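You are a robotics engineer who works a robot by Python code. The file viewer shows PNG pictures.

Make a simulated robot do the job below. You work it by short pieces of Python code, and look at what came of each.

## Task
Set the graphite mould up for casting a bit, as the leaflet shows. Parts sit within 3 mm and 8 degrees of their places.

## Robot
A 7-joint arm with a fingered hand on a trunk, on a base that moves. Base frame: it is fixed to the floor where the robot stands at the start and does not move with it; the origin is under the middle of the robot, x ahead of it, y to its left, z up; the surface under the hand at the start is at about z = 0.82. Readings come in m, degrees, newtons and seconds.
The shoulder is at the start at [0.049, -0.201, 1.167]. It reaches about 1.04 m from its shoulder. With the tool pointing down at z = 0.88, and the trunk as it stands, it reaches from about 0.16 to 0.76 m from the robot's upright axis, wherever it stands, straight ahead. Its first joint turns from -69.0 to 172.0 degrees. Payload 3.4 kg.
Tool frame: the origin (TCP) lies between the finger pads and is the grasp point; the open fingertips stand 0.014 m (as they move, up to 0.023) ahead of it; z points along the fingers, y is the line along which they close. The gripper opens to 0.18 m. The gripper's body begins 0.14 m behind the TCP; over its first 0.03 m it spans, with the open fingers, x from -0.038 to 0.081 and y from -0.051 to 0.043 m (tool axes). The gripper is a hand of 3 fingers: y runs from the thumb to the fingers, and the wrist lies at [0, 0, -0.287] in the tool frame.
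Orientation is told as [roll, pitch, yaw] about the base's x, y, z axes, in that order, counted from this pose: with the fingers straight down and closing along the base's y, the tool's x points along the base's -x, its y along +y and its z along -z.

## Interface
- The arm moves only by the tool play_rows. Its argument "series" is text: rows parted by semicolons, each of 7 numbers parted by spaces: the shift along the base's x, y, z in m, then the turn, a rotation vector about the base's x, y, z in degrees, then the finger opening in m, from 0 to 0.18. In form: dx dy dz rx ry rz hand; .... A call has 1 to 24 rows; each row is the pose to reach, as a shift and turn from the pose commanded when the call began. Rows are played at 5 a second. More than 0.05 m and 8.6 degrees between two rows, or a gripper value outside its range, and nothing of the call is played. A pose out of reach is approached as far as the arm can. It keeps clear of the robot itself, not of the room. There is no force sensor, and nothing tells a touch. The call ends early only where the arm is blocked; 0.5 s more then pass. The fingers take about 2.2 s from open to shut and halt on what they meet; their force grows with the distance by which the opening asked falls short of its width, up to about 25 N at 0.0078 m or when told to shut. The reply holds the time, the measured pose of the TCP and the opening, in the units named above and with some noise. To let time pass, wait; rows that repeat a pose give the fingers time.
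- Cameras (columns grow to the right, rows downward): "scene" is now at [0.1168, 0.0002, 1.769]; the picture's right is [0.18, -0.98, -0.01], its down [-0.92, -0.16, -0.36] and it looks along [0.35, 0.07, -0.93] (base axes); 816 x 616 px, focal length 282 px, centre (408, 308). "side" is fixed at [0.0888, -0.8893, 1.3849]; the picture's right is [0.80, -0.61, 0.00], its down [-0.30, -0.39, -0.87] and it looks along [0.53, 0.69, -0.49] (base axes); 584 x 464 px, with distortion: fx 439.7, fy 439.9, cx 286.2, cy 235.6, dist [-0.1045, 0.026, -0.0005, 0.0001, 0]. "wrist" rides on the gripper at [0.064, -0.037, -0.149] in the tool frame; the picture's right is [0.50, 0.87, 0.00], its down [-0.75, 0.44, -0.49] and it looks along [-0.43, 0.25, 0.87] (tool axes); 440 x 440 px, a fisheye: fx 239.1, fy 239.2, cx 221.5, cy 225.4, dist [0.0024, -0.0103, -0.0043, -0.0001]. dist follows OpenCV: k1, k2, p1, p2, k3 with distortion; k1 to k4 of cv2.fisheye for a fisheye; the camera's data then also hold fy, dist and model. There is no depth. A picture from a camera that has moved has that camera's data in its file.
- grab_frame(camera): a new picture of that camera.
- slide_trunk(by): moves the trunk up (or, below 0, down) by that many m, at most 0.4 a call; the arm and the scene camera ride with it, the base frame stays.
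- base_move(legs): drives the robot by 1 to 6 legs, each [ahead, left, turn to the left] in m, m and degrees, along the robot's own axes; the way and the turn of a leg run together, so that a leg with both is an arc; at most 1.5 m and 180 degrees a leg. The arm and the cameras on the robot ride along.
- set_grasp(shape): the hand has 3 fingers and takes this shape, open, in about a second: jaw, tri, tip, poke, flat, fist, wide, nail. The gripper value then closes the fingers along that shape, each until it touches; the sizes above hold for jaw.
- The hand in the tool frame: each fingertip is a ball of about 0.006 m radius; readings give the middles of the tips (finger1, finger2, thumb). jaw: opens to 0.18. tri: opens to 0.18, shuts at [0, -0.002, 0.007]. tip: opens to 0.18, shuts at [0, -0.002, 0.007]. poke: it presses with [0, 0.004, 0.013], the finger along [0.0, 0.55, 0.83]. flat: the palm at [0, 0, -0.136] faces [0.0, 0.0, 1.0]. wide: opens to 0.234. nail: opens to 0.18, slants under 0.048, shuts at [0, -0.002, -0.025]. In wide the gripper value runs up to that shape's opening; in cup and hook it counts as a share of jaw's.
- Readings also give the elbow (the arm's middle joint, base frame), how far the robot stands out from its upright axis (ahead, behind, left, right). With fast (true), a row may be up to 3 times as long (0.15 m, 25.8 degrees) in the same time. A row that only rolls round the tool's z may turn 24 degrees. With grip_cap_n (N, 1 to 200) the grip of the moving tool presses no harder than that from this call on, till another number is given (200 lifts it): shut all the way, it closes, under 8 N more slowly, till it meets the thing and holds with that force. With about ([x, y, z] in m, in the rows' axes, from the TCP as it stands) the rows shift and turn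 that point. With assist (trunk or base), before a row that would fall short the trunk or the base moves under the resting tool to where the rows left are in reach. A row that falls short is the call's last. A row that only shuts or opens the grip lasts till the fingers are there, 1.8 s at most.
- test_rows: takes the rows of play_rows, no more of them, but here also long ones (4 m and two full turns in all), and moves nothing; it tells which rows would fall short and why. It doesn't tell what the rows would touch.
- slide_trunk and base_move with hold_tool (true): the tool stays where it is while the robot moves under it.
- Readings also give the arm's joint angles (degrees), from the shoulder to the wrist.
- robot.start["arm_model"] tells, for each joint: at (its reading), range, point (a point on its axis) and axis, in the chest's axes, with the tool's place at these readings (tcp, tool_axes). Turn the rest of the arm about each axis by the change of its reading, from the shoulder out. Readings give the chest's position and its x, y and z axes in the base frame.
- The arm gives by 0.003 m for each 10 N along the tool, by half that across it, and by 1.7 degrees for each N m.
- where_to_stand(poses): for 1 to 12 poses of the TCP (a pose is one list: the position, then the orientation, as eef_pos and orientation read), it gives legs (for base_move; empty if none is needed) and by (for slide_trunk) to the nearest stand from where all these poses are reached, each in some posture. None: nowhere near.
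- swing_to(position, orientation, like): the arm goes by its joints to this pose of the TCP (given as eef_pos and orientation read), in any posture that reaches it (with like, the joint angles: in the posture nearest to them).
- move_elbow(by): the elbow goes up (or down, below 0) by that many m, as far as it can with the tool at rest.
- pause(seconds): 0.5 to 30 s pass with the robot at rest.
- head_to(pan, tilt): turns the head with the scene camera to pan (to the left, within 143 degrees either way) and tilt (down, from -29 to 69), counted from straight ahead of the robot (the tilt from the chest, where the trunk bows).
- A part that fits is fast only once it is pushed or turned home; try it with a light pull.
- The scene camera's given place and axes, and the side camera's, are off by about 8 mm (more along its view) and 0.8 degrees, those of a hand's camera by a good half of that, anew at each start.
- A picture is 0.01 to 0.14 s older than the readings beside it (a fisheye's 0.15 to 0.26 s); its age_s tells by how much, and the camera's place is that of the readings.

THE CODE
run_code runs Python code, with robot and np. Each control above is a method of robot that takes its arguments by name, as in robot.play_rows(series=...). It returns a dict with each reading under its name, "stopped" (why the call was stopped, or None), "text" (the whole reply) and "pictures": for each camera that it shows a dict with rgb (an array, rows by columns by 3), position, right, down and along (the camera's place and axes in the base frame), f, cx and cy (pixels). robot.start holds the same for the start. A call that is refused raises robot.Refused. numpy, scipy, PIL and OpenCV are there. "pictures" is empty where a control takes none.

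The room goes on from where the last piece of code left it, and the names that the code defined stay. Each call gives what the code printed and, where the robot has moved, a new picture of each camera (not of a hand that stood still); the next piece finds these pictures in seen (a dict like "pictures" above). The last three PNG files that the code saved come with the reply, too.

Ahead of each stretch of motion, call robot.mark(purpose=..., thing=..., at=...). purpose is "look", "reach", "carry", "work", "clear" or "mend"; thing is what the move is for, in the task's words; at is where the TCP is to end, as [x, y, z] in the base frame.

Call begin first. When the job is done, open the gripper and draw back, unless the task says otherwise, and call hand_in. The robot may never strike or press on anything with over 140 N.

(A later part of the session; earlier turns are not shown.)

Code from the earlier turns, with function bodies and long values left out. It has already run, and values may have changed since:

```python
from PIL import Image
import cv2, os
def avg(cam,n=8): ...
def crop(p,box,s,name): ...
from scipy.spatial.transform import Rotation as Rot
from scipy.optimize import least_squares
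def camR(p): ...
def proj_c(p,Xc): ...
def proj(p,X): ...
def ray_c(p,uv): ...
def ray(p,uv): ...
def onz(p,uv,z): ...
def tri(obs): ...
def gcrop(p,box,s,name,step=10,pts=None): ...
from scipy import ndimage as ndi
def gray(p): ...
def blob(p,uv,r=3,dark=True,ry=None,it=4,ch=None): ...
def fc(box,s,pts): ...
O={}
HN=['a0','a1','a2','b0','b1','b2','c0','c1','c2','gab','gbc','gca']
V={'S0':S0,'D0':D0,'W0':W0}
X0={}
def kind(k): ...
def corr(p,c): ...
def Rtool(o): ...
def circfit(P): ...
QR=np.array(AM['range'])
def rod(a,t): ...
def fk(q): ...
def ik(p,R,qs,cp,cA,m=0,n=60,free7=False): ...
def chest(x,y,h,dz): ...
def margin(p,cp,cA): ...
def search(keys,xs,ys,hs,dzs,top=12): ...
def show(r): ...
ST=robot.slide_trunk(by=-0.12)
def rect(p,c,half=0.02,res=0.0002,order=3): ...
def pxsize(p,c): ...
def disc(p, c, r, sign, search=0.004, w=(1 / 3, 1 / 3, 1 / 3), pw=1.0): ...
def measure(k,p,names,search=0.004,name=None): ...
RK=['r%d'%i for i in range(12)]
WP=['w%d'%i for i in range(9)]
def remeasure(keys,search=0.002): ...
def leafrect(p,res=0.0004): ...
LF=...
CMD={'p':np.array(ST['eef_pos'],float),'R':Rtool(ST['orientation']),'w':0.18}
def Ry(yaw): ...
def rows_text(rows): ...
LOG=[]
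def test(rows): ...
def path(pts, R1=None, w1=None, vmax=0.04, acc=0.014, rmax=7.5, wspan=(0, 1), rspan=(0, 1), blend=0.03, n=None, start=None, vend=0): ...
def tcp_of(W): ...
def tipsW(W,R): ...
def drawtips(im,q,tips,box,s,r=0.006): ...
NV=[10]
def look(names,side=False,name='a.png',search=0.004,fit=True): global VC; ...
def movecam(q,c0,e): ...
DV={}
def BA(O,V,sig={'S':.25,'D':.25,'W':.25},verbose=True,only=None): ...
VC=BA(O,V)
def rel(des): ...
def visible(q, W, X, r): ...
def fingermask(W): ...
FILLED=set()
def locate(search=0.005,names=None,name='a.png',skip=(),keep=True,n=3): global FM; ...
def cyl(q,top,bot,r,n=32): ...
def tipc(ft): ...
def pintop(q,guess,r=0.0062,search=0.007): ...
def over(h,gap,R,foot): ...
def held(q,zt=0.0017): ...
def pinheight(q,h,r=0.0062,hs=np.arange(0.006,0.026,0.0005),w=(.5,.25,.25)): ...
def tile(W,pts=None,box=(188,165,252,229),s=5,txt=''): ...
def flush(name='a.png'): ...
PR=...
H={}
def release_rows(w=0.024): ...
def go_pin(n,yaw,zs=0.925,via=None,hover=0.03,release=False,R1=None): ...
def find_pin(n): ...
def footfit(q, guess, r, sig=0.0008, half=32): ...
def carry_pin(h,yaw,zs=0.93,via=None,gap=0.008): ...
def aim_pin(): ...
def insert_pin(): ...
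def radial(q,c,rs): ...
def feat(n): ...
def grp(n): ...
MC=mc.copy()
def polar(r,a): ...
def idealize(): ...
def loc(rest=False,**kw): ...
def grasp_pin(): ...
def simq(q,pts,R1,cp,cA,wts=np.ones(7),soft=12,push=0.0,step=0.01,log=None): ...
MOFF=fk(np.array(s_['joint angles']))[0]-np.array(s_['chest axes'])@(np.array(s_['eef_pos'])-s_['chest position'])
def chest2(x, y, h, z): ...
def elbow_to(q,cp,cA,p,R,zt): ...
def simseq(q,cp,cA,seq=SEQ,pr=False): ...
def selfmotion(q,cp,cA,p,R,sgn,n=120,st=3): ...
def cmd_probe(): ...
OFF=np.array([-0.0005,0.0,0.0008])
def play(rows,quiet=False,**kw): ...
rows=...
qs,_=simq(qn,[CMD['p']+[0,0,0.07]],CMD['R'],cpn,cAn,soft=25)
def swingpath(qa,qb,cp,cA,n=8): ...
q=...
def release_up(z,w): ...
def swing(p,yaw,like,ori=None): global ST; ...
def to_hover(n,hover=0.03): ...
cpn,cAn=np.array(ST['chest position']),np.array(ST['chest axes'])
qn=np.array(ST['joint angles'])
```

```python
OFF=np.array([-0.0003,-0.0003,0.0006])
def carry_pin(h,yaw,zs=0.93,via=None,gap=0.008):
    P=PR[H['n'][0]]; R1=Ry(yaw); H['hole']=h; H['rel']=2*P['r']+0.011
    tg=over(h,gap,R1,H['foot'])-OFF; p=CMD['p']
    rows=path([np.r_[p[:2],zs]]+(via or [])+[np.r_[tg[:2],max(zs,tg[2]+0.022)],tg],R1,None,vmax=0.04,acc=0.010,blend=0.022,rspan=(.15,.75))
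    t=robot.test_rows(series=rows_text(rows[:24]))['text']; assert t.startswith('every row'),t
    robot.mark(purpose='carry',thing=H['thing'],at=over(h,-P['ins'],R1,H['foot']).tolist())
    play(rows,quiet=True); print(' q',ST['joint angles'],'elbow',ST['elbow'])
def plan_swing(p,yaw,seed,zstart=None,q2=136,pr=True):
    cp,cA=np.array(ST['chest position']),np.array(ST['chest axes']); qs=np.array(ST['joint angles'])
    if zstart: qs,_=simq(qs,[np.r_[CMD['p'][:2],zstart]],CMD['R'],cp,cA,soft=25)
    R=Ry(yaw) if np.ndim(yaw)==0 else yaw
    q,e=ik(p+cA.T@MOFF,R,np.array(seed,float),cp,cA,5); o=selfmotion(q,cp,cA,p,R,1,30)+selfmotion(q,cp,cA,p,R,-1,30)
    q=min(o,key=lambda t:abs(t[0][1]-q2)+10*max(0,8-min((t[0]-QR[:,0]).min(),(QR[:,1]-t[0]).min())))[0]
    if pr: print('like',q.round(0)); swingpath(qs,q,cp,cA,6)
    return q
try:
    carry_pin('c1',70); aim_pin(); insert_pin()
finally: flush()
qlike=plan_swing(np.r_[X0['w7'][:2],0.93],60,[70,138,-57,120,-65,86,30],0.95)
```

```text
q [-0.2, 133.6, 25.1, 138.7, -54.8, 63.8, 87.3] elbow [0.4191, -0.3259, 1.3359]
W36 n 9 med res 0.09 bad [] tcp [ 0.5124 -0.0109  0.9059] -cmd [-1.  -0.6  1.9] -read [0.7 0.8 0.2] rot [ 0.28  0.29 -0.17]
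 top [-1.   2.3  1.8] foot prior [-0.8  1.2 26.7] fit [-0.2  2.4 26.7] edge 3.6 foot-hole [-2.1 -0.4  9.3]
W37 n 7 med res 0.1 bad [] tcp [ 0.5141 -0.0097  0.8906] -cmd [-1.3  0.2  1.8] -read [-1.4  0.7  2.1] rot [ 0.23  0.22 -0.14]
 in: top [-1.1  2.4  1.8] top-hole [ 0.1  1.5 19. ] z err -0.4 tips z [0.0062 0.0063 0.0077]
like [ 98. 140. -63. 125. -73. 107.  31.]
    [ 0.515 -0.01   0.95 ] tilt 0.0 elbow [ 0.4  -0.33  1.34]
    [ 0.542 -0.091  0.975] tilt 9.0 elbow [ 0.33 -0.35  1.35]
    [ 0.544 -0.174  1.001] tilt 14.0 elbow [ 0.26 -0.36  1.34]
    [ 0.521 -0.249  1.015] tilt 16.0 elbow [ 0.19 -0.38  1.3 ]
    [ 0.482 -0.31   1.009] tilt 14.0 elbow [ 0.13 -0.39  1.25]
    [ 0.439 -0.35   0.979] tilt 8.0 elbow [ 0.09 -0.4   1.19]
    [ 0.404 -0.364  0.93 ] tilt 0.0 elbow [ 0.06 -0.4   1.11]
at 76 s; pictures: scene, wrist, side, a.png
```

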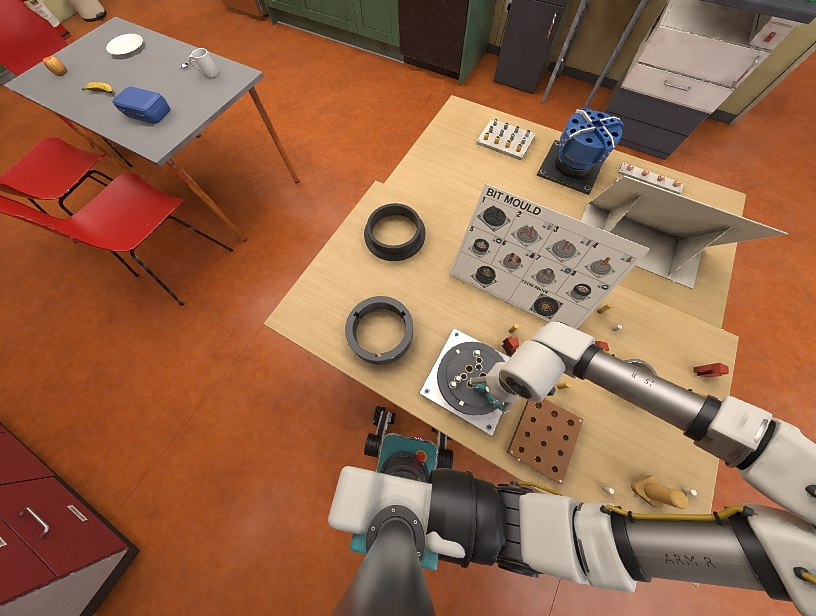

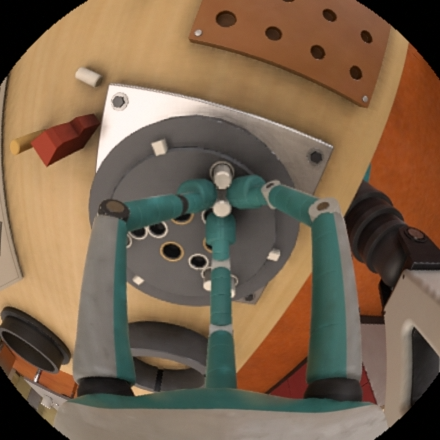

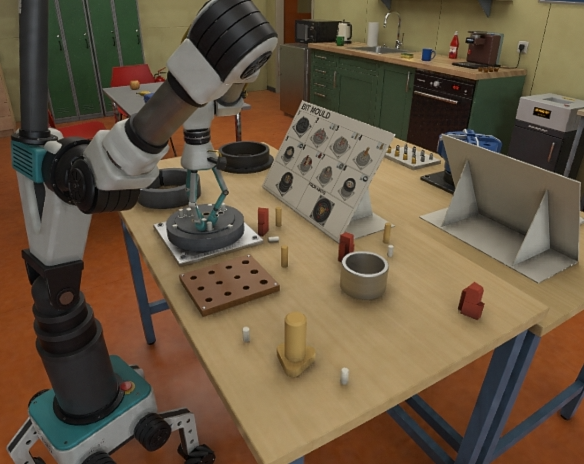

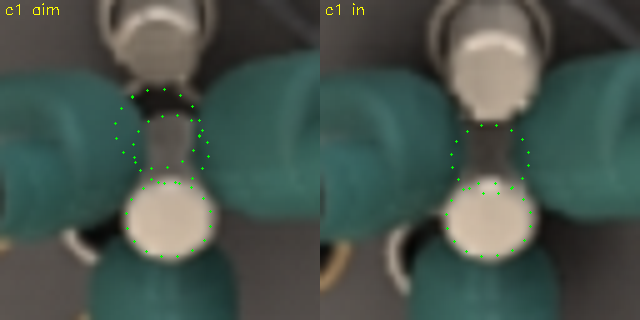

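```python
try:
    release_up(0.95,0.032)
    robot.mark(purpose='reach',thing='white pin',at=(X0['w7']+[0,0,.002]).tolist())
    swing(np.r_[X0['w7'][:2],0.925],60,qlike)
    to_hover('w7'); find_pin('w7'); grasp_pin(); carry_pin('c0',46,zs=0.935); aim_pin(); insert_pin()
finally: flush()
qlike=plan_swing(np.r_[X0['w8'][:2],0.96],30,[70,130,-65,95,-70,86,30],0.95,q2=130)
```

```text
t 83.3 pos [0.4043, -0.3651, 0.9255] ori [0.0, 0.1, 60.1] w 0.0326 q [96.9, 140.6, -63.5, 125.9, -72.9, 105.3, 30.6] base [0.1477, 0.0962, 12.1] stopped None
W38 n 9 med res 0.08 bad [] tcp [ 0.4036 -0.3649  0.8768] -cmd [-0.6 -0.8  2.7] -read [ 0.2 -1.8  2.9] rot [-0.07 -0.01  0.01]
 pin w7 off map [-0.4  0.3  0. ] score 4.8
W39 n 7 med res 0.17 bad [] tcp [ 0.4037 -0.3646  0.8462] -cmd [-0.7 -0.5 -0.2] -read [ 0.5 -0.5 -0.4] rot [-0.09 -0.17  0.16]
 grip w 0.0088 tips [1. 1.] top [0.3 1.  1.5] old foot [-0.3  0.4 26.5] score 8.2
 q [106.0, 56.1, -70.4, 135.5, -72.4, 104.3, 137.6] elbow [0.5723, -0.329, 1.0951]
W40 n 3 med res 0.06 bad [] tcp [0.5155 0.0081 0.9054] -cmd [-2.1 -0.6  1.6] -read [-1.   0.8  0.4] rot [0.08 0.24 0.24]
 top [0.3 0.8 1.5] foot prior [-0.   0.7 26.5] fit [ 0.5  0.4 26.5] edge 3.1 foot-hole [-2.  -0.8  9. ]
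W41 n 4 med res 0.17 bad [] tcp [0.5175 0.0091 0.8906] -cmd [-2.1 -0.4  1.7] -read [-1.4  1.2  1. ] rot [0.02 0.23 0.2 ]
 in: top [-0.1  1.   1.5] top-hole [ 0.   1.  19.2] z err 0.7 tips z [0.0072 0.0064 0.0073]
like [ 80. 130. -61.  88. -76. 101.  35.]
code43:8: RuntimeWarning: invalid value encountered in arccos
  a,B,P_,_=fk(qa+(qb-qa)*t); print('   ',(cp+cA.T@(a-MOFF)).round(3),'tilt',np.degrees(np.arccos(-(cA.T@B)[2,2])).round(0),'elbow',(cp+cA.T@P_[3]).round(2))
    [0.52  0.009 0.95 ] tilt nan elbow [ 0.57 -0.32  1.13]
    [ 0.569 -0.031  0.946] tilt 7.0 elbow [ 0.52 -0.38  1.1 ]
    [ 0.609 -0.102  0.935] tilt 11.0 elbow [ 0.45 -0.42  1.09]
    [ 0.628 -0.201  0.921] tilt 13.0 elbow [ 0.37 -0.45  1.09]
    [ 0.614 -0.317  0.914] tilt 11.0 elbow [ 0.29 -0.46  1.1 ]
    [ 0.564 -0.437  0.923] tilt 7.0 elbow [ 0.21 -0.45  1.13]
    [ 0.478 -0.547  0.96 ] tilt nan elbow [ 0.15 -0.43  1.18]
at 93 s; pictures: scene, wrist, side, a.png
```

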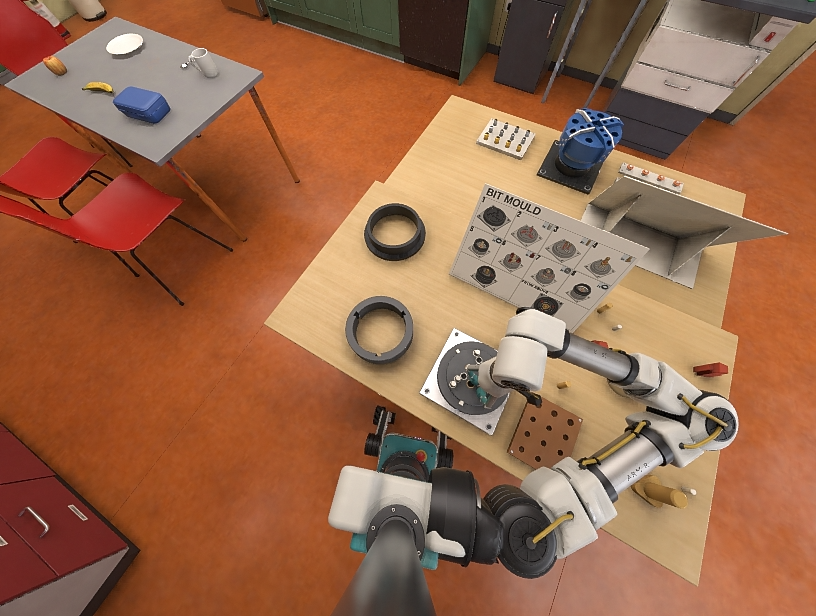

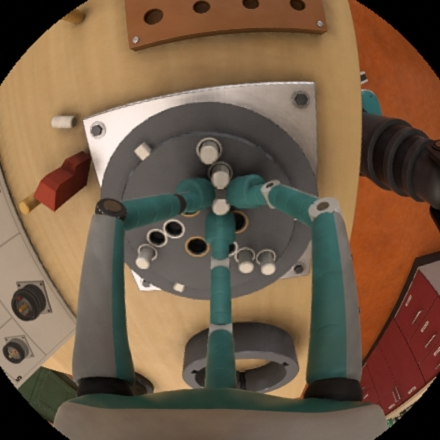

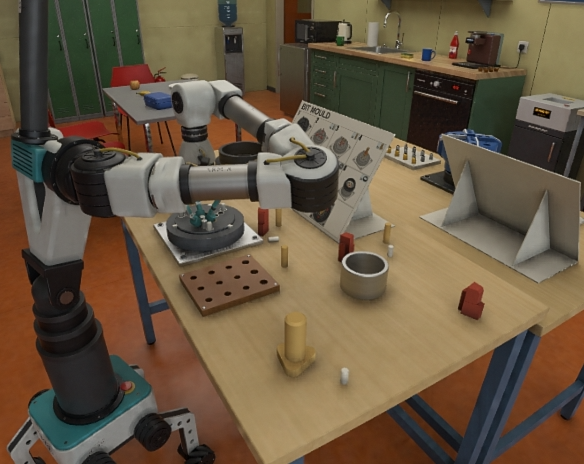

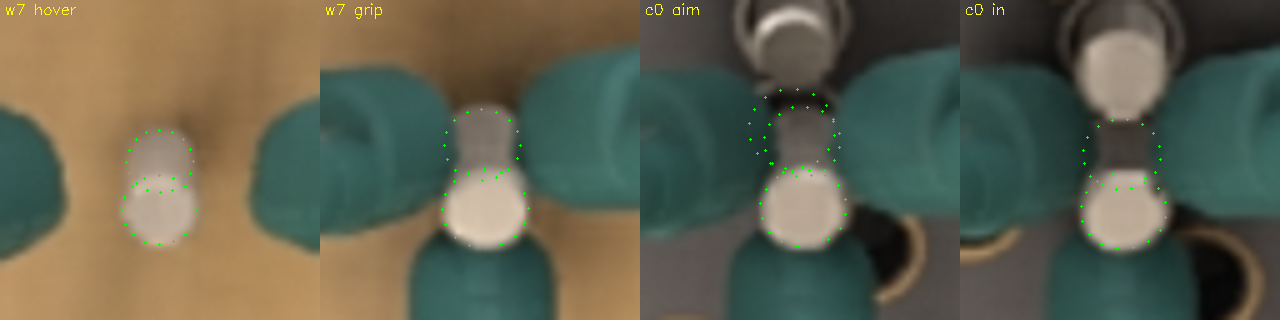

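```python
kk='W%d'%NV[0]
g={'bolt0':(97,130),'bolt1':(301,99),'bolt2':(298,269)}
for n,uv in g.items(): X0[n]=onz(VC[kk],uv,0.832)[0]
X0['bolt3']=X0['bolt0']+X0['bolt2']-X0['bolt1']
BO=['bolt%d'%i for i in range(4)]
for n in BO: O[n]={}
for k_ in ['W11','W16','W19','W21','W26','W32','W36','W40']:
    FM=fingermask(V[k_])
    for n in BO:
        if visible(VC[k_],V[k_],X0[n],0.005) and pxsize(VC[k_],X0[n])<0.0018:
            c,sc=disc(VC[k_],X0[n],0.0055,-1,0.004,(.33,.33,.33),.5); O[n][k_]=proj(VC[k_],c)[0]
def tri_fit(obs,x0):
    s=least_squares(lambda x: np.concatenate([proj(q,x)[0]-uv for q,uv in obs]),x0,loss='soft_l1',f_scale=.3,x_scale=1e-3); return s.x,np.abs(s.fun).reshape(-1,2).max(1).round(1)
for n in BO:
    X0[n],e=tri_fit([(VC[k_],uv) for k_,uv in O[n].items()],X0[n]); print(n,X0[n],e,(X0[n]-MC))
cpn,cAn=np.array(ST['chest position']),np.array(ST['chest axes']); qn=np.array(ST['joint angles'])
simseq(qn,cpn,cAn,[('w8',30),('a1',70),('w4',60),('b0',46),('g0',60),('gab',60),('g2',60),('gca',60),('core',60),('gbc',60)],True)
```

```text
bolt0 [ 0.6169 -0.0738  0.8327] [0.  0.1 0.1 0.1 0.1 0.1] [ 0.0826 -0.1058 -0.0372]
bolt1 [ 0.4284 -0.0506  0.8323] [0.2 0.3 0.1 0.  0.1 0.3] [-0.1059 -0.0827 -0.0376]
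bolt2 [0.4517 0.1375 0.8322] [0.2 0.1 0.3 0.2 0.6] [-0.0825  0.1054 -0.0377]
bolt3 [0.6407 0.1151 0.8317] [0.1 0.1 0. ] [ 0.1064  0.083  -0.0381]
w8 [100. 128. -80.  93. -88.  97.  37.] [ 0.14 -0.44  1.09] 4.7 0.0
a1 [100.  52. -69. 125. -80. 107. 106.] [ 0.59 -0.3   1.07] 0.9 0.0
w4 [104.  72. -82.  67. -93.  99.  37.] [ 0.49 -0.4   1.08] 2.7 0.0
b0 [115.  48. -84. 132. -73.  96. 141.] [ 0.6  -0.28  1.14] 3.3 0.0
g0 [127.  93. -99. 121. -83. 104.  71.] [ 0.37 -0.45  1.07] 1.4 0.0
gab [127.  51. -98. 129. -72.  89. 119.] [ 0.57 -0.3   1.18] 3.0 0.0
g2 [ 120.   62. -105.   60.  -83.   95.   38.] [ 0.54 -0.36  1.13] 10.9 0.0
gca [ 131.   59. -102.  132.  -71.   90.  114.] [ 0.54 -0.34  1.17] 10.7 0.0
core [ 97. 134. -69. 108. -81. 105.  18.] [ 0.1  -0.42  1.11] 0.0 0.0035
gbc [-10. 140.  35. 137. -55.  59. 105.] [ 0.46 -0.27  1.35] 2.5 0.0005
at 93 s; pictures: none, as the robot has not moved
```

```python
for i,(r_,a_) in enumerate([(0.1343,-52),(0.1343,-142),(0.1343,128),(0.1343,38)]): X0['bolt%d'%i]=polar(r_,a_)+[0,0,-0.0376]
_feat=feat
def feat(n): return (0.0055,-1,(.33,.33,.33),.5) if n[:4]=='bolt' else _feat(n)
_locate=locate
def locate(names=None,**kw): return _locate(names=names or RK+HN+WP+['g0','g1','g2']+BO,**kw)
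def go_pin(n,yaw,zs=0.925,via=None,hover=0.03,release=False,R1=None):
    P=PR[n[0]]; R1=Ry(yaw) if R1 is None else R1
    tg=X0[n]+[0,0,hover]-OFF; p=CMD['p']; rows=release_rows(H['rel']) if release else []
    st=(p,CMD['R'],rows[-1][2] if rows else CMD['w'])
    pts=([np.r_[p[:2],zs]] if zs-p[2]>0.01 else [])+(via or [])+[np.r_[tg[:2],max(zs-0.01,tg[2]+0.025)],tg]
    rows+=path(pts,R1,P['op'],vmax=0.045,acc=0.012,blend=0.022 if not via else [0.022]*(len(pts)-2-len(via))+[0.06]*len(via)+[0.022],start=st,rspan=(.2,.85),wspan=(.15,.6))
    t=robot.test_rows(series=rows_text(rows[:24]))['text']; assert t.startswith('every row'),t
    if release: FILLED.add(H['hole'])
    H['thing']='white pin' if n[0]=='w' else 'gold pin'
    robot.mark(purpose='reach',thing=H['thing'],at=(X0[n]+[0,0,P['dz']]).tolist())
    play(rows,quiet=True); print(' q',ST['joint angles'],'elbow',ST['elbow'],len(rows))
try:
    go_pin('w8',30,zs=0.935,via=[[0.56,-0.47,0.935]],release=True); find_pin('w8'); grasp_pin()
    carry_pin('a1',70,zs=0.93,via=[[0.555,-0.48,0.93]]); aim_pin(); insert_pin()
finally: flush()
```

```text
q [86.1, 129.7, -73.6, 93.1, -79.8, 92.7, 37.2] elbow [0.1354, -0.4327, 1.1416] 21
W42 n 0 med res None bad [] tcp [ 0.4778 -0.5461  0.8741] -cmd [-0.8  0.5 -0. ] -read [-0.3  0.2  0.3] rot [-0.14  0.23 -0.08]
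 pin w8 off map [-0.6  0.4  0. ] score 4.6
W43 n 0 med res None bad [] tcp [ 0.4783 -0.5485  0.8472] -cmd [-0.  -0.7  0.8] -read [-0.5  0.5  0.1] rot [-0.21  0.31 -0.01]
 grip w 0.0088 tips [-1.4  1.5] top [-2.9  2.4  2.5] old foot [-0.6  2.  27.5] score 7.8
 q [108.5, 53.2, -76.6, 124.1, -76.6, 103.1, 104.9] elbow [0.5812, -0.3115, 1.1068]
W44 n 7 med res 0.1 bad [] tcp [0.5823 0.032  0.9064] -cmd [-0.8  0.2  1.6] -read [-0.8  0.2  1.5] rot [-0.01  0.36 -0.12]
 top [-3.2  1.8  2.5] foot prior [-1.5  2.2 27.5] fit [-1.6  2.3 27.5] edge 4.7 foot-hole [-0.7  0.6  9. ]
W45 n 6 med res 0.11 bad [] tcp [0.583  0.0316 0.891 ] -cmd [-0.8  0.4  0.6] -read [-0.4 -1.2 -0.8] rot [ 0.03  0.32 -0.09]
 in: top [-2.8  2.   2.5] top-hole [ 0.9  1.3 18.6] z err 1.4 tips z [0.0082 0.0073 0.0068]
at 108 s; pictures: scene, wrist, side, a.png
```

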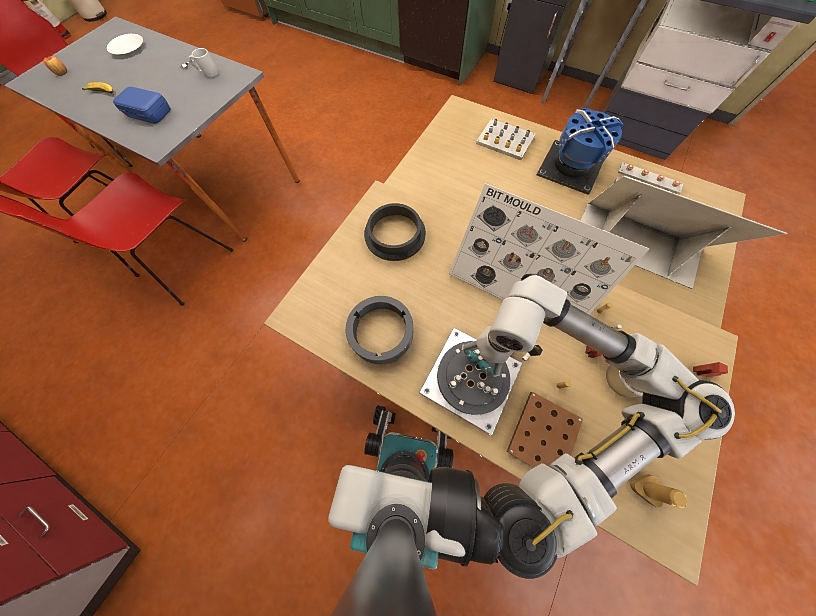

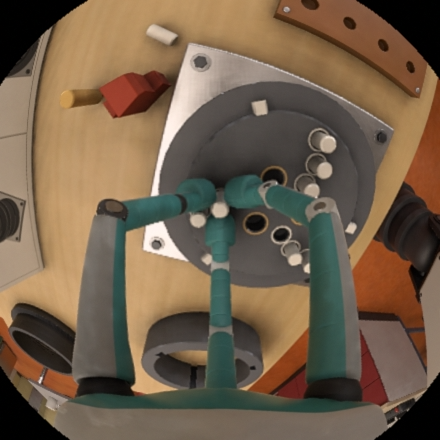

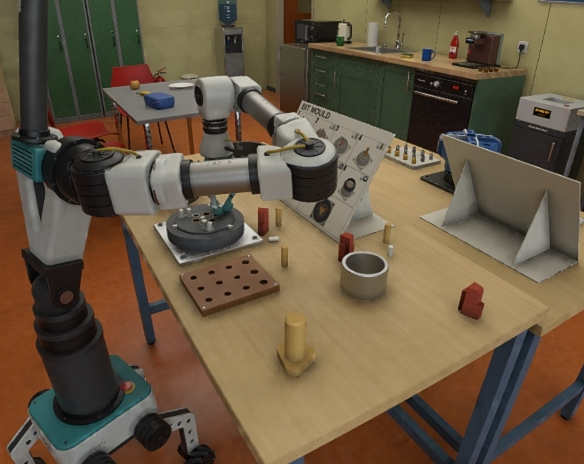

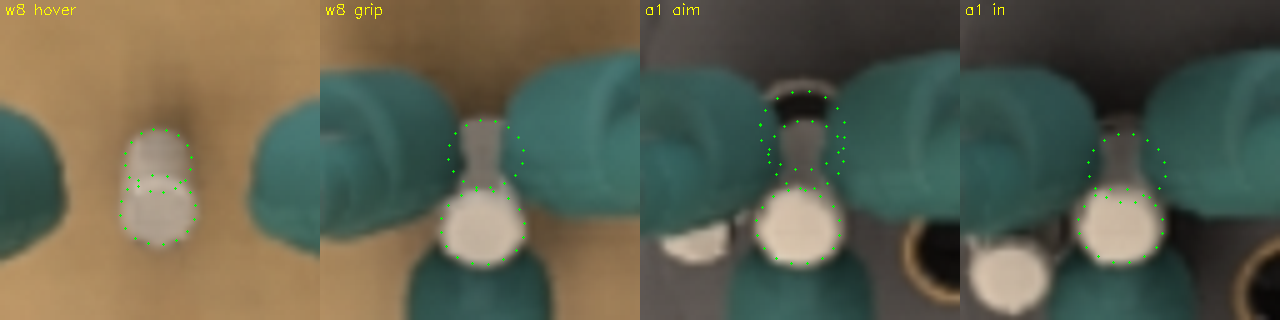

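```python
print('back stand',[tri([(VC['S0'],a),(VC['D0'],b)]) for a,b in (((505,120),(441,134)),)], onz(VC['S0'],[(627,141)],1.07),onz(VC['D0'],[(419,217),(546,279)],0.82))
try:
    go_pin('w4',80,zs=0.935,via=[[0.74,-0.32,0.935]],release=True); find_pin('w4'); grasp_pin()
    carry_pin('b0',46,zs=0.935,via=[[0.74,-0.32,0.935]]); aim_pin(); insert_pin()
finally: flush()
```

```text
back stand [array([ 1.2292, -0.1618,  1.0131])] [[ 1.0977 -0.5542  1.07  ]] [[ 1.0673 -0.2422  0.82  ]
 [ 1.0522 -0.6215  0.82  ]]
 q [102.7, 71.4, -74.9, 67.0, -96.4, 103.9, 16.8] elbow [0.496, -0.3981, 1.0823] 18
W46 n 1 med res 0.07 bad [] tcp [ 0.8434 -0.3273  0.8786] -cmd [ 0.8 -1.6  4.5] -read [ 0.7 -1.9  4.5] rot [-0.   -0.04 -0.3 ]
 pin w4 off map [-0.6 -1.5  0. ] score 5.3
W47 n 0 med res None bad [] tcp [ 0.8406 -0.3268  0.8466] -cmd [-0.9 -0.4  0.3] -read [ 0.   0.4 -0.2] rot [-0.01 -0.06 -0.22]
 grip w 0.0092 tips [1.6 0.6] top [-0.3  1.1  1.9] old foot [ 0.4 -1.2 26.9] score 7.9
 q [112.8, 46.9, -77.8, 131.2, -72.0, 100.2, 142.7] elbow [0.6054, -0.2754, 1.1241]
W48 n 8 med res 0.13 bad [] tcp [0.5208 0.0592 0.9071] -cmd [-2.3 -0.2  2.9] -read [-2.8  0.3  1.7] rot [-0.13  0.28 -0.1 ]
 top [-0.4  1.1  1.9] foot prior [ 0.1 -0.3 26.9] fit [ 0.1  0.1 26.9] edge 4.8 foot-hole [-2.3  0.4 10.3]
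W49 n 6 med res 0.12 bad [] tcp [0.523  0.0585 0.8925] -cmd [-2.4 -0.5  3.2] -read [-2.5 -0.1  2.1] rot [-0.04  0.32  0.01]
 in: top [-0.4  1.   1.9] top-hole [-0.3  0.7 20.7] z err 1.1 tips z [0.0069 0.0076 0.0075]
at 122 s; pictures: scene, wrist, side, a.png
```

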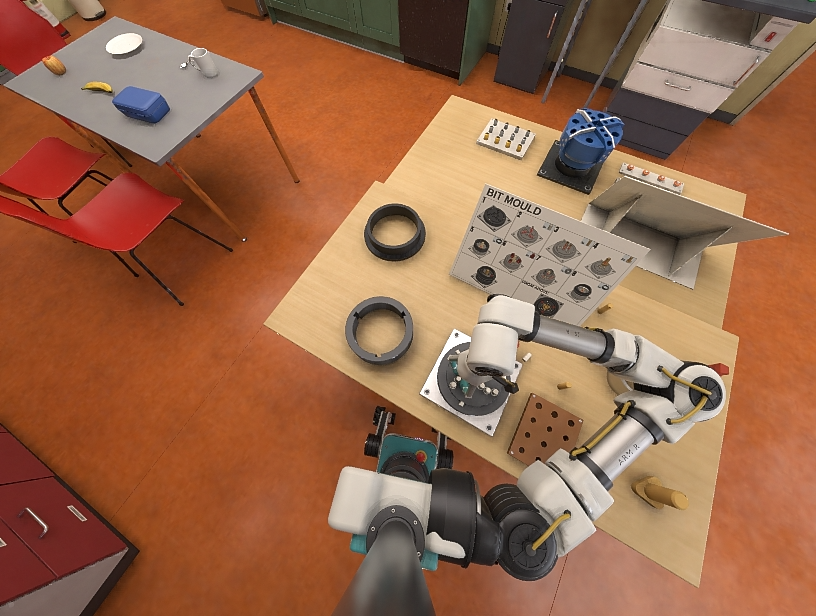

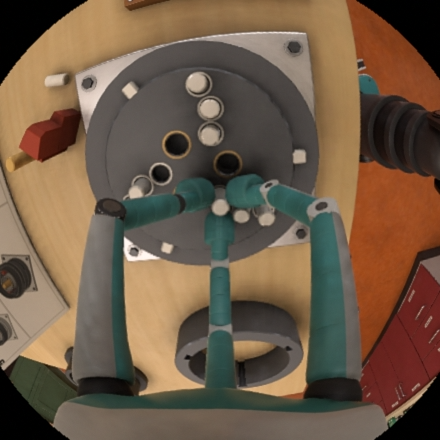

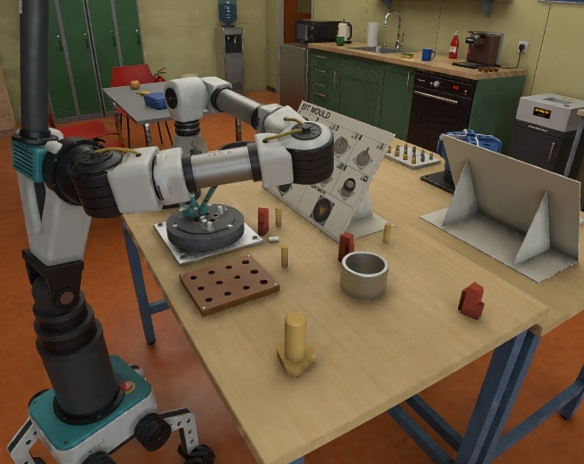

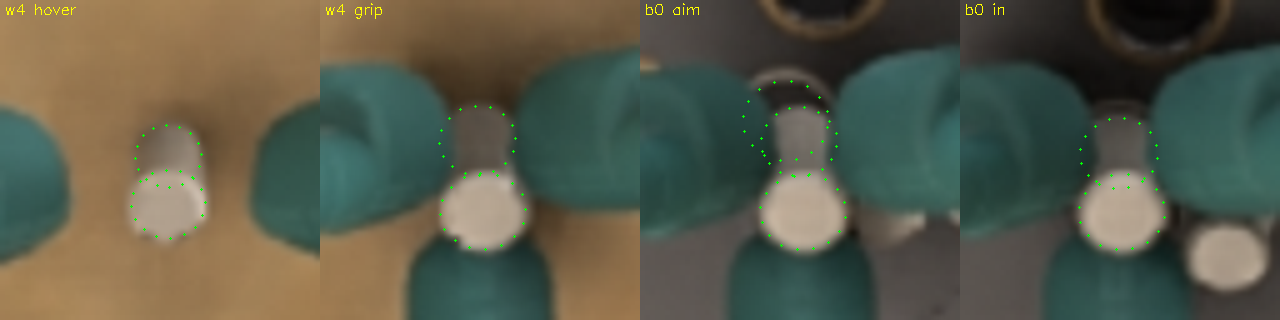

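```python
def cylsil(q,a,b,r,n=48):
    return cv2.convexHull(cyl(q,a,b,r,n).astype(np.float32)).reshape(-1,2)
def edgepts(poly,step=0.7):
    P=[];N=[]; c=poly.mean(0)
    for a,b in zip(poly,np.roll(poly,-1,0)):
        L=np.linalg.norm(b-a); m=max(1,int(L/step)); t=(np.arange(m)+.5)/m; n=np.array([b[1]-a[1],a[0]-b[0]])/max(L,1e-9); n*=np.sign(n@(a-c))
        P.append(a+np.outer(t,b-a)); N.append(np.c_[np.tile(n,(m,1)),np.full(m,L/m)])
    return np.vstack(P),np.vstack(N)
def whiteness(q): a=q['f32']; return a[:,:,2]/(a[:,:,0]+1)
def lyscore(x,ks):
    c=np.array([x[0],x[1],0.8262]); d=np.array([np.cos(x[2]),np.sin(x[2]),0])*0.0125; s=0
    for k_ in ks:
        P,N=edgepts(cylsil(VC[k_],c+d,c-d,0.0062)); g=WH[k_]; f=lambda P: ndi.map_coordinates(g,[P[:,1],P[:,0]],order=1)
        s+=((f(P-N[:,:2])-f(P+N[:,:2]))*N[:,2]).sum()/N[:,2].sum()
    return -s
from scipy.optimize import minimize
ks=['W3','W21','W45','W49']; WH={k_:ndi.gaussian_filter(whiteness(VC[k_]),.6) for k_ in ks}
e=onz(VC['W3'],[(302,156),(329,151)],0.8262); print(e); x0=[*e.mean(0)[:2],np.arctan2(*(e[0]-e[1])[1::-1])]
for kk in ([k_] for k_ in ks):
    s=minimize(lyscore,x0,args=(kk,),method='Nelder-Mead',options=dict(initial_simplex=np.array(x0)+np.r_[np.zeros((1,3)),np.diag([.001,.001,.08])],xatol=1e-5,fatol=1e-5)); print(kk,s.x[:2],np.degrees(s.x[2]),s.fun)
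s=minimize(lyscore,x0,args=(ks[1:],),method='Nelder-Mead',options=dict(initial_simplex=np.array(x0)+np.r_[np.zeros((1,3)),np.diag([.001,.001,.08])],xatol=1e-5,fatol=1e-5)); LY=s.x; print(LY,np.degrees(LY[2]))
im=rect(VC['W45'],np.array([0.66,-0.08,0.826]),0.09,0.0002); Image.fromarray(np.clip(im,0,255).astype(np.uint8)).save('a.png')
print(DV['W45'],tri([(VC['W3'],(368,228)),(VC['W11'],(153,283))]))
```

```text
[[ 0.6686 -0.106   0.8262]
 [ 0.6432 -0.0936  0.8262]]
['W3'] [ 0.6561 -0.0998] -25.104956248406086 -0.16641640663146973
['W21'] [ 0.6566 -0.0996] -24.405465073804468 -0.1576877385377884
['W45'] [ 0.6568 -0.0994] -24.491760836047355 -0.15419283509254456
['W49'] [ 0.6566 -0.0992] -23.618001946995122 -0.1332039088010788
[ 0.6567 -0.0994 -0.4239] -24.289740363251713
[-0.001  -0.0004  0.001  -0.0005  0.0029 -0.0018] [ 0.6613 -0.0522  0.8958]
at 122 s; pictures: a.png
```

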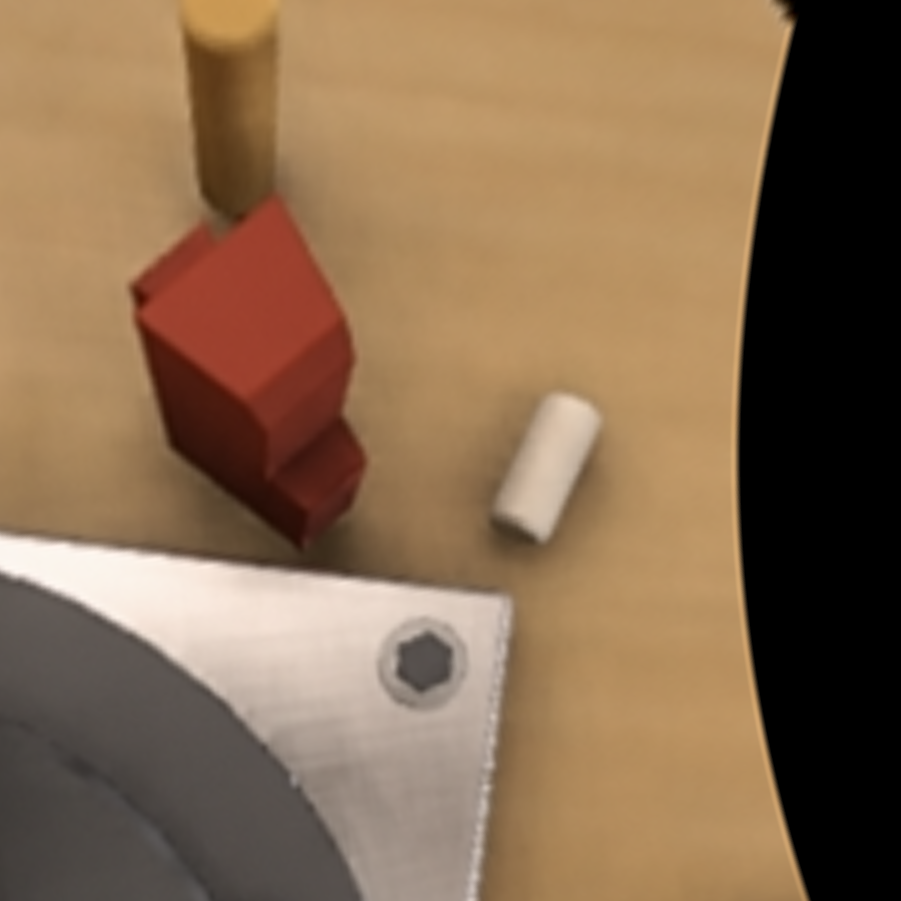

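```python
def lys2(x,ks):
    c=np.array([x[0],x[1],x[3]]); d=np.array([np.cos(x[2]),np.sin(x[2]),0])*x[4]/2; s=0
    for k_ in ks:
        P,N=edgepts(cylsil(VC[k_],c+d,c-d,x[5])); g=WH[k_]; f=lambda P: ndi.map_coordinates(g,[P[:,1],P[:,0]],order=1)
        s+=((f(P-N[:,:2])-f(P+N[:,:2]))*N[:,2]).sum()/N[:,2].sum()
    return -s
ks=['W3','W21','W45','W49','W37','W16']; WH={k_:ndi.gaussian_filter(whiteness(VC[k_]),.6) for k_ in ks}
x0=np.r_[LY,0.8262,0.025,0.0062]
s=minimize(lys2,x0,args=(ks,),method='Nelder-Mead',options=dict(initial_simplex=x0+np.r_[np.zeros((1,6)),np.diag([.001,.001,.05,.001,.001,.0004])],xatol=1e-5,fatol=1e-5)); print(s.x)
ZT=0.8200
ua=np.radians(150); al=np.radians(41); u=np.array([np.cos(ua),np.sin(ua),0]); up=np.array([0,0,1.]); nn=np.cross(up,u)
def Rtilt(al,yaw=0.): return Rot.from_rotvec(-nn*al).as_matrix()@Ry(yaw)
RT=Rtilt(al); print('tool z',RT[:,2],'finger1 dir',RT@[.866,.5,0])
upin=np.array([np.cos(LY[2]+np.pi),np.sin(LY[2]+np.pi),0]); PINCH=np.array([LY[0],LY[1],ZT+0.0062])-upin*0.0075
tdir=RT@np.array([.866,.5,0])
def tcp_for(pinch,r,R): return pinch+0.5*r*(R@np.array([.866,.5,0]))-R@[0,0,0.007]
tgT=tcp_for(PINCH,0.0135,RT); print(PINCH,tgT)
def ori_of(R): return Rot.from_matrix(R@np.diag([-1.,1,-1])).as_euler('xyz',degrees=True).tolist()
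print(ori_of(RT))
LFN=np.cross(LF[1]-LF[0],LF[2]-LF[0]); LFN/=np.linalg.norm(LFN); LFN*=np.sign(LFN[2])
def leafdist(p):
    ex=LF[1]-LF[0]; W_=np.linalg.norm(ex); ex=ex/W_; ey=LF[2]-LF[0]; ey=ey-ex*(ey@ex); H_=np.linalg.norm(ey); ey=ey/H_; d=p-LF[0]
    return np.linalg.norm(d-ex*np.clip(d@ex,0,W_)-ey*np.clip(d@ey,0,H_))
def clearq(q,cp,cA):
    a,B,P_,A_=fk(q); w=lambda x: cp+cA.T@(x-MOFF); wr=a-B[:,2]*0.287; fa=P_[4]+A_[4]*((wr-P_[4])@A_[4]); side=(fa-wr)/np.linalg.norm(fa-wr)
    return dict(wrist=round(min(leafdist(w(wr+side*t)) for t in (-.02,0,.04,.08))-0.048,3),fore=round(min(leafdist(w(fa-A_[4]*t)) for t in (0,.1,.2))-0.045,3),palm=round(min(leafdist(w(a-B[:,2]*t)) for t in (.15,.18))-0.05,3),cam=round(leafdist(w(a+B@[.075,-.043,-.155]))-.025,3))
cpn,cAn=np.array(ST['chest position']),np.array(ST['chest axes'])
qT,e=ik(tgT+cAn.T@MOFF,RT,np.array([-10,130,10,85,-50,90,100.]),cpn,cAn,5); print(qT.round(0),e)
for sg in (1,-1):
    for q_,el,e in selfmotion(qT,cpn,cAn,tgT,RT,sg)[::7]: print(sg,q_.round(0),el.round(2),clearq(q_,cpn,cAn))
qs,_=simq(np.array(ST['joint angles']),[np.r_[CMD['p'][:2],0.95]],CMD['R'],cpn,cAn,soft=25)
q_,e=simq(qs,[tgT+[0,0,.08],tgT],RT,cpn,cAn,soft=25); print('by rows',q_.round(0),e,clearq(q_,cpn,cAn))
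```

```text
[ 0.6568 -0.0996 -0.4278  0.8258  0.0237  0.0065]
tool z [-0.5682  0.328  -0.7547] finger1 dir [-0.6536  0.3774  0.656 ]
[ 0.6636 -0.1025  0.8262] [ 0.6632 -0.1023  0.8359]
[23.491855821165483, 34.62227993705183, 7.415866033282609]
[-34. 126.  16.  88. -29.  86. 101.] 0.00012895788690856053
1 [-34. 126.  16.  88. -29.  86. 101.] [ 0.53 -0.34  1.21] {'wrist': np.float64(0.022), 'fore': np.float64(0.026), 'palm': np.float64(0.048), 'cam': np.float64(0.143)}
1 [-30. 134.   3.  90. -19.  82.  92.] [ 0.54 -0.3   1.25] {'wrist': np.float64(0.028), 'fore': np.float64(0.036), 'palm': np.float64(0.048), 'cam': np.float64(0.143)}
1 [-28. 144.  -8.  92.  -9.  79.  83.] [ 0.55 -0.26  1.28] {'wrist': np.float64(0.034), 'fore': np.float64(0.046), 'palm': np.float64(0.048), 'cam': np.float64(0.143)}
1 [-29. 154. -18.  95.   3.  78.  72.] [ 0.56 -0.2   1.31] {'wrist': np.float64(0.031), 'fore': np.float64(0.057), 'palm': np.float64(0.048), 'cam': np.float64(0.143)}
-1 [-34. 126.  16.  88. -29.  86. 101.] [ 0.53 -0.34  1.21] {'wrist': np.float64(0.022), 'fore': np.float64(0.026), 'palm': np.float64(0.048), 'cam': np.float64(0.143)}
-1 [-42. 120.  30.  87. -37.  91. 108.] [ 0.52 -0.36  1.17] {'wrist': np.float64(0.018), 'fore': np.float64(0.019), 'palm': np.float64(0.048), 'cam': np.float64(0.143)}
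-1 [-51. 115.  46.  86. -43.  95. 113.] [ 0.52 -0.37  1.13] {'wrist': np.float64(0.012), 'fore': np.float64(0.013), 'palm': np.float64(0.048), 'cam': np.float64(0.143)}
-1 [-62. 113.  62.  85. -49.  99. 116.] [ 0.52 -0.38  1.1 ] {'wrist': np.float64(0.007), 'fore': np.float64(0.008), 'palm': np.float64(0.048), 'cam': np.float64(0.143)}
-1 [-74. 112.  78.  85. -53. 103. 119.] [ 0.52 -0.38  1.08] {'wrist': np.float64(0.002), 'fore': np.float64(0.005), 'palm': np.float64(0.048), 'cam': np.float64(0.143)}
by rows [ 104.   68. -100.   85.  -54.  103.  120.] 1.782276248432919e-10 {'wrist': np.float64(0.002), 'fore': np.float64(0.004), 'palm': np.float64(0.048), 'cam': np.float64(0.143)}
at 122 s; pictures: none, as the robot has not moved
```

```python
ua=np.radians(148); u=np.array([np.cos(ua),np.sin(ua),0]); nn=np.cross(up,u); RT=Rtilt(al,-2); tgT=tcp_for(PINCH,0.0135,RT)
q_,e=simq(qs,[tgT+[0,0,.08],tgT],RT,cpn,cAn,soft=25)
for sg in (1,-1):
    for q2_,el,e in selfmotion(q_,cpn,cAn,tgT,RT,sg)[::7]: print(sg,q2_.round(0),el.round(2),{k:float(v) for k,v in clearq(q2_,cpn,cAn).items()})
def swingpath(qa,qb,cp,cA,n=8):
    for t in np.linspace(0,1,n+1):
        qq=qa+(qb-qa)*t; a,B,P_,_=fk(qq); print('   ',(cp+cA.T@(a-MOFF)).round(3),'tilt',np.degrees(np.arccos(min(1,-(cA.T@B)[2,2]))).round(0),'elbow',(cp+cA.T@P_[3]).round(2),'leaf',min(clearq(qq,cp,cA).values()))
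hv=tgT+[0,0,0.10]
ql=plan_swing(hv,RT,[-28,138,0,88,-15,85,88],0.96,q2=138)
print(qs.round(0))
for sg in (1,-1):
    for q2_,el,e in selfmotion(qs,cpn,cAn,np.r_[CMD['p'][:2],0.95],CMD['R'],sg)[::7]: print(sg,q2_.round(0),el.round(2))
```

```text
1 [103.  69. -99.  85. -53. 103. 121.] [ 0.51 -0.38  1.07] {'wrist': 0.008, 'fore': 0.01, 'palm': 0.049, 'cam': 0.146}
1 [ 115.   68. -115.   86.  -49.   99.  119.] [ 0.51 -0.38  1.1 ] {'wrist': 0.012, 'fore': 0.013, 'palm': 0.049, 'cam': 0.146}
1 [ 127.   66. -131.   86.  -44.   95.  115.] [ 0.52 -0.38  1.13] {'wrist': 0.016, 'fore': 0.017, 'palm': 0.049, 'cam': 0.146}
1 [ 137.   62. -147.   87.  -39.   91.  110.] [ 0.52 -0.37  1.16] {'wrist': 0.021, 'fore': 0.022, 'palm': 0.049, 'cam': 0.146}
-1 [103.  69. -99.  85. -53. 103. 121.] [ 0.51 -0.38  1.07] {'wrist': 0.008, 'fore': 0.01, 'palm': 0.049, 'cam': 0.146}
-1 [ 91.  69. -83.  85. -57. 106. 124.] [ 0.51 -0.38  1.04] {'wrist': 0.004, 'fore': 0.007, 'palm': 0.049, 'cam': 0.146}
-1 [ 80.  67. -66.  84. -62. 111. 127.] [ 0.51 -0.38  1.02] {'wrist': 0.001, 'fore': 0.004, 'palm': 0.049, 'cam': 0.146}
-1 [ 69.  64. -50.  84. -67. 116. 129.] [ 0.52 -0.37  0.98] {'wrist': -0.003, 'fore': 0.001, 'palm': 0.049, 'cam': 0.146}
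-1 [ 60.  59. -35.  83. -73. 122. 132.] [ 0.52 -0.35  0.95] {'wrist': -0.007, 'fore': -0.002, 'palm': 0.049, 'cam': 0.146}
like [-18. 139.  -3.  90. -14.  90.  94.]
    [0.525 0.059 0.96 ] tilt 0.0 elbow [ 0.6  -0.27  1.16] leaf 0.302
    [0.523 0.028 0.945] tilt 26.0 elbow [ 0.55 -0.35  1.06] leaf 0.216
    [ 0.536 -0.031  0.934] tilt 43.0 elbow [ 0.46 -0.42  1.04] leaf 0.135
    [ 0.551 -0.103  0.931] tilt 50.0 elbow [ 0.38 -0.45  1.09] leaf 0.157
    [ 0.574 -0.16   0.945] tilt 47.0 elbow [ 0.36 -0.44  1.18] leaf 0.192
    [ 0.615 -0.166  0.96 ] tilt 42.0 elbow [ 0.4  -0.38  1.27] leaf 0.164
    [ 0.663 -0.102  0.936] tilt 41.0 elbow [ 0.5  -0.29  1.3 ] leaf 0.08
[118.  47. -77. 128. -66. 102. 141.]
1 [118.  47. -77. 128. -66. 102. 141.] [ 0.6  -0.27  1.16]
1 [131.  48. -91. 128. -63.  94. 137.] [ 0.58 -0.29  1.2 ]
1 [ 143.   48. -105.  129.  -60.   87.  132.] [ 0.55 -0.29  1.25]
1 [ 155.   46. -119.  129.  -55.   79.  127.] [ 0.52 -0.29  1.29]
1 [ 166.   42. -132.  130.  -50.   72.  120.] [ 0.48 -0.28  1.33]
1 [ 176.   36. -144.  131.  -44.   65.  112.] [ 0.44 -0.26  1.37]
-1 [118.  47. -77. 128. -66. 102. 141.] [ 0.6  -0.27  1.16]
-1 [106.  43. -63. 128. -69. 111. 145.] [ 0.62 -0.25  1.11]
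-1 [ 96.  36. -51. 127. -72. 121. 150.] [ 0.64 -0.21  1.05]
at 122 s; pictures: none, as the robot has not moved
```

```python
release_up(0.975,0.03)
hv=tgT+[0,0,0.105]
robot.mark(purpose='mend',thing='fallen white pin',at=tgT.tolist())
swing(hv,None,ql,ori=ori_of(RT)); print(ST['elbow'],ST['chest position'])
cpn,cAn=np.array(ST['chest position']),np.array(ST['chest axes']); qn=np.array(ST['joint angles'])
q_,e=simq(qn,[tgT],RT,cpn,cAn,soft=25); print(q_.round(0),e,clearq(q_,cpn,cAn))
k,W,q=loc()
D=avg('side',3); gcrop(D,(230,60,420,260),5,'a.png')
```

```text
t 131.8 pos [0.6631, -0.1028, 0.9402] ori [23.4, 34.7, 5.1] w 0.0295 q [98.1, 66.8, -77.0, 83.3, -53.9, 115.8, 132.4] base [0.1478, 0.0962, 12.1] stopped None
[0.5206, -0.3758, 1.0667] [0.2193, 0.1064, 1.0791]
[ 89.  68. -81.  84. -58. 107. 124.] 7.063883920289594e-11 {'wrist': np.float64(0.004), 'fore': np.float64(0.007), 'palm': np.float64(0.049), 'cam': np.float64(0.146)}
W50 n 18 med res 0.12 bad [] tcp [ 0.6622 -0.1029  0.9406] -cmd [-1.  -0.6 -0.3] -read [-0.9 -0.1  0.4] rot [-0.15  0.11 -0.38]
at 132 s; pictures: scene, wrist, side, a.png
```

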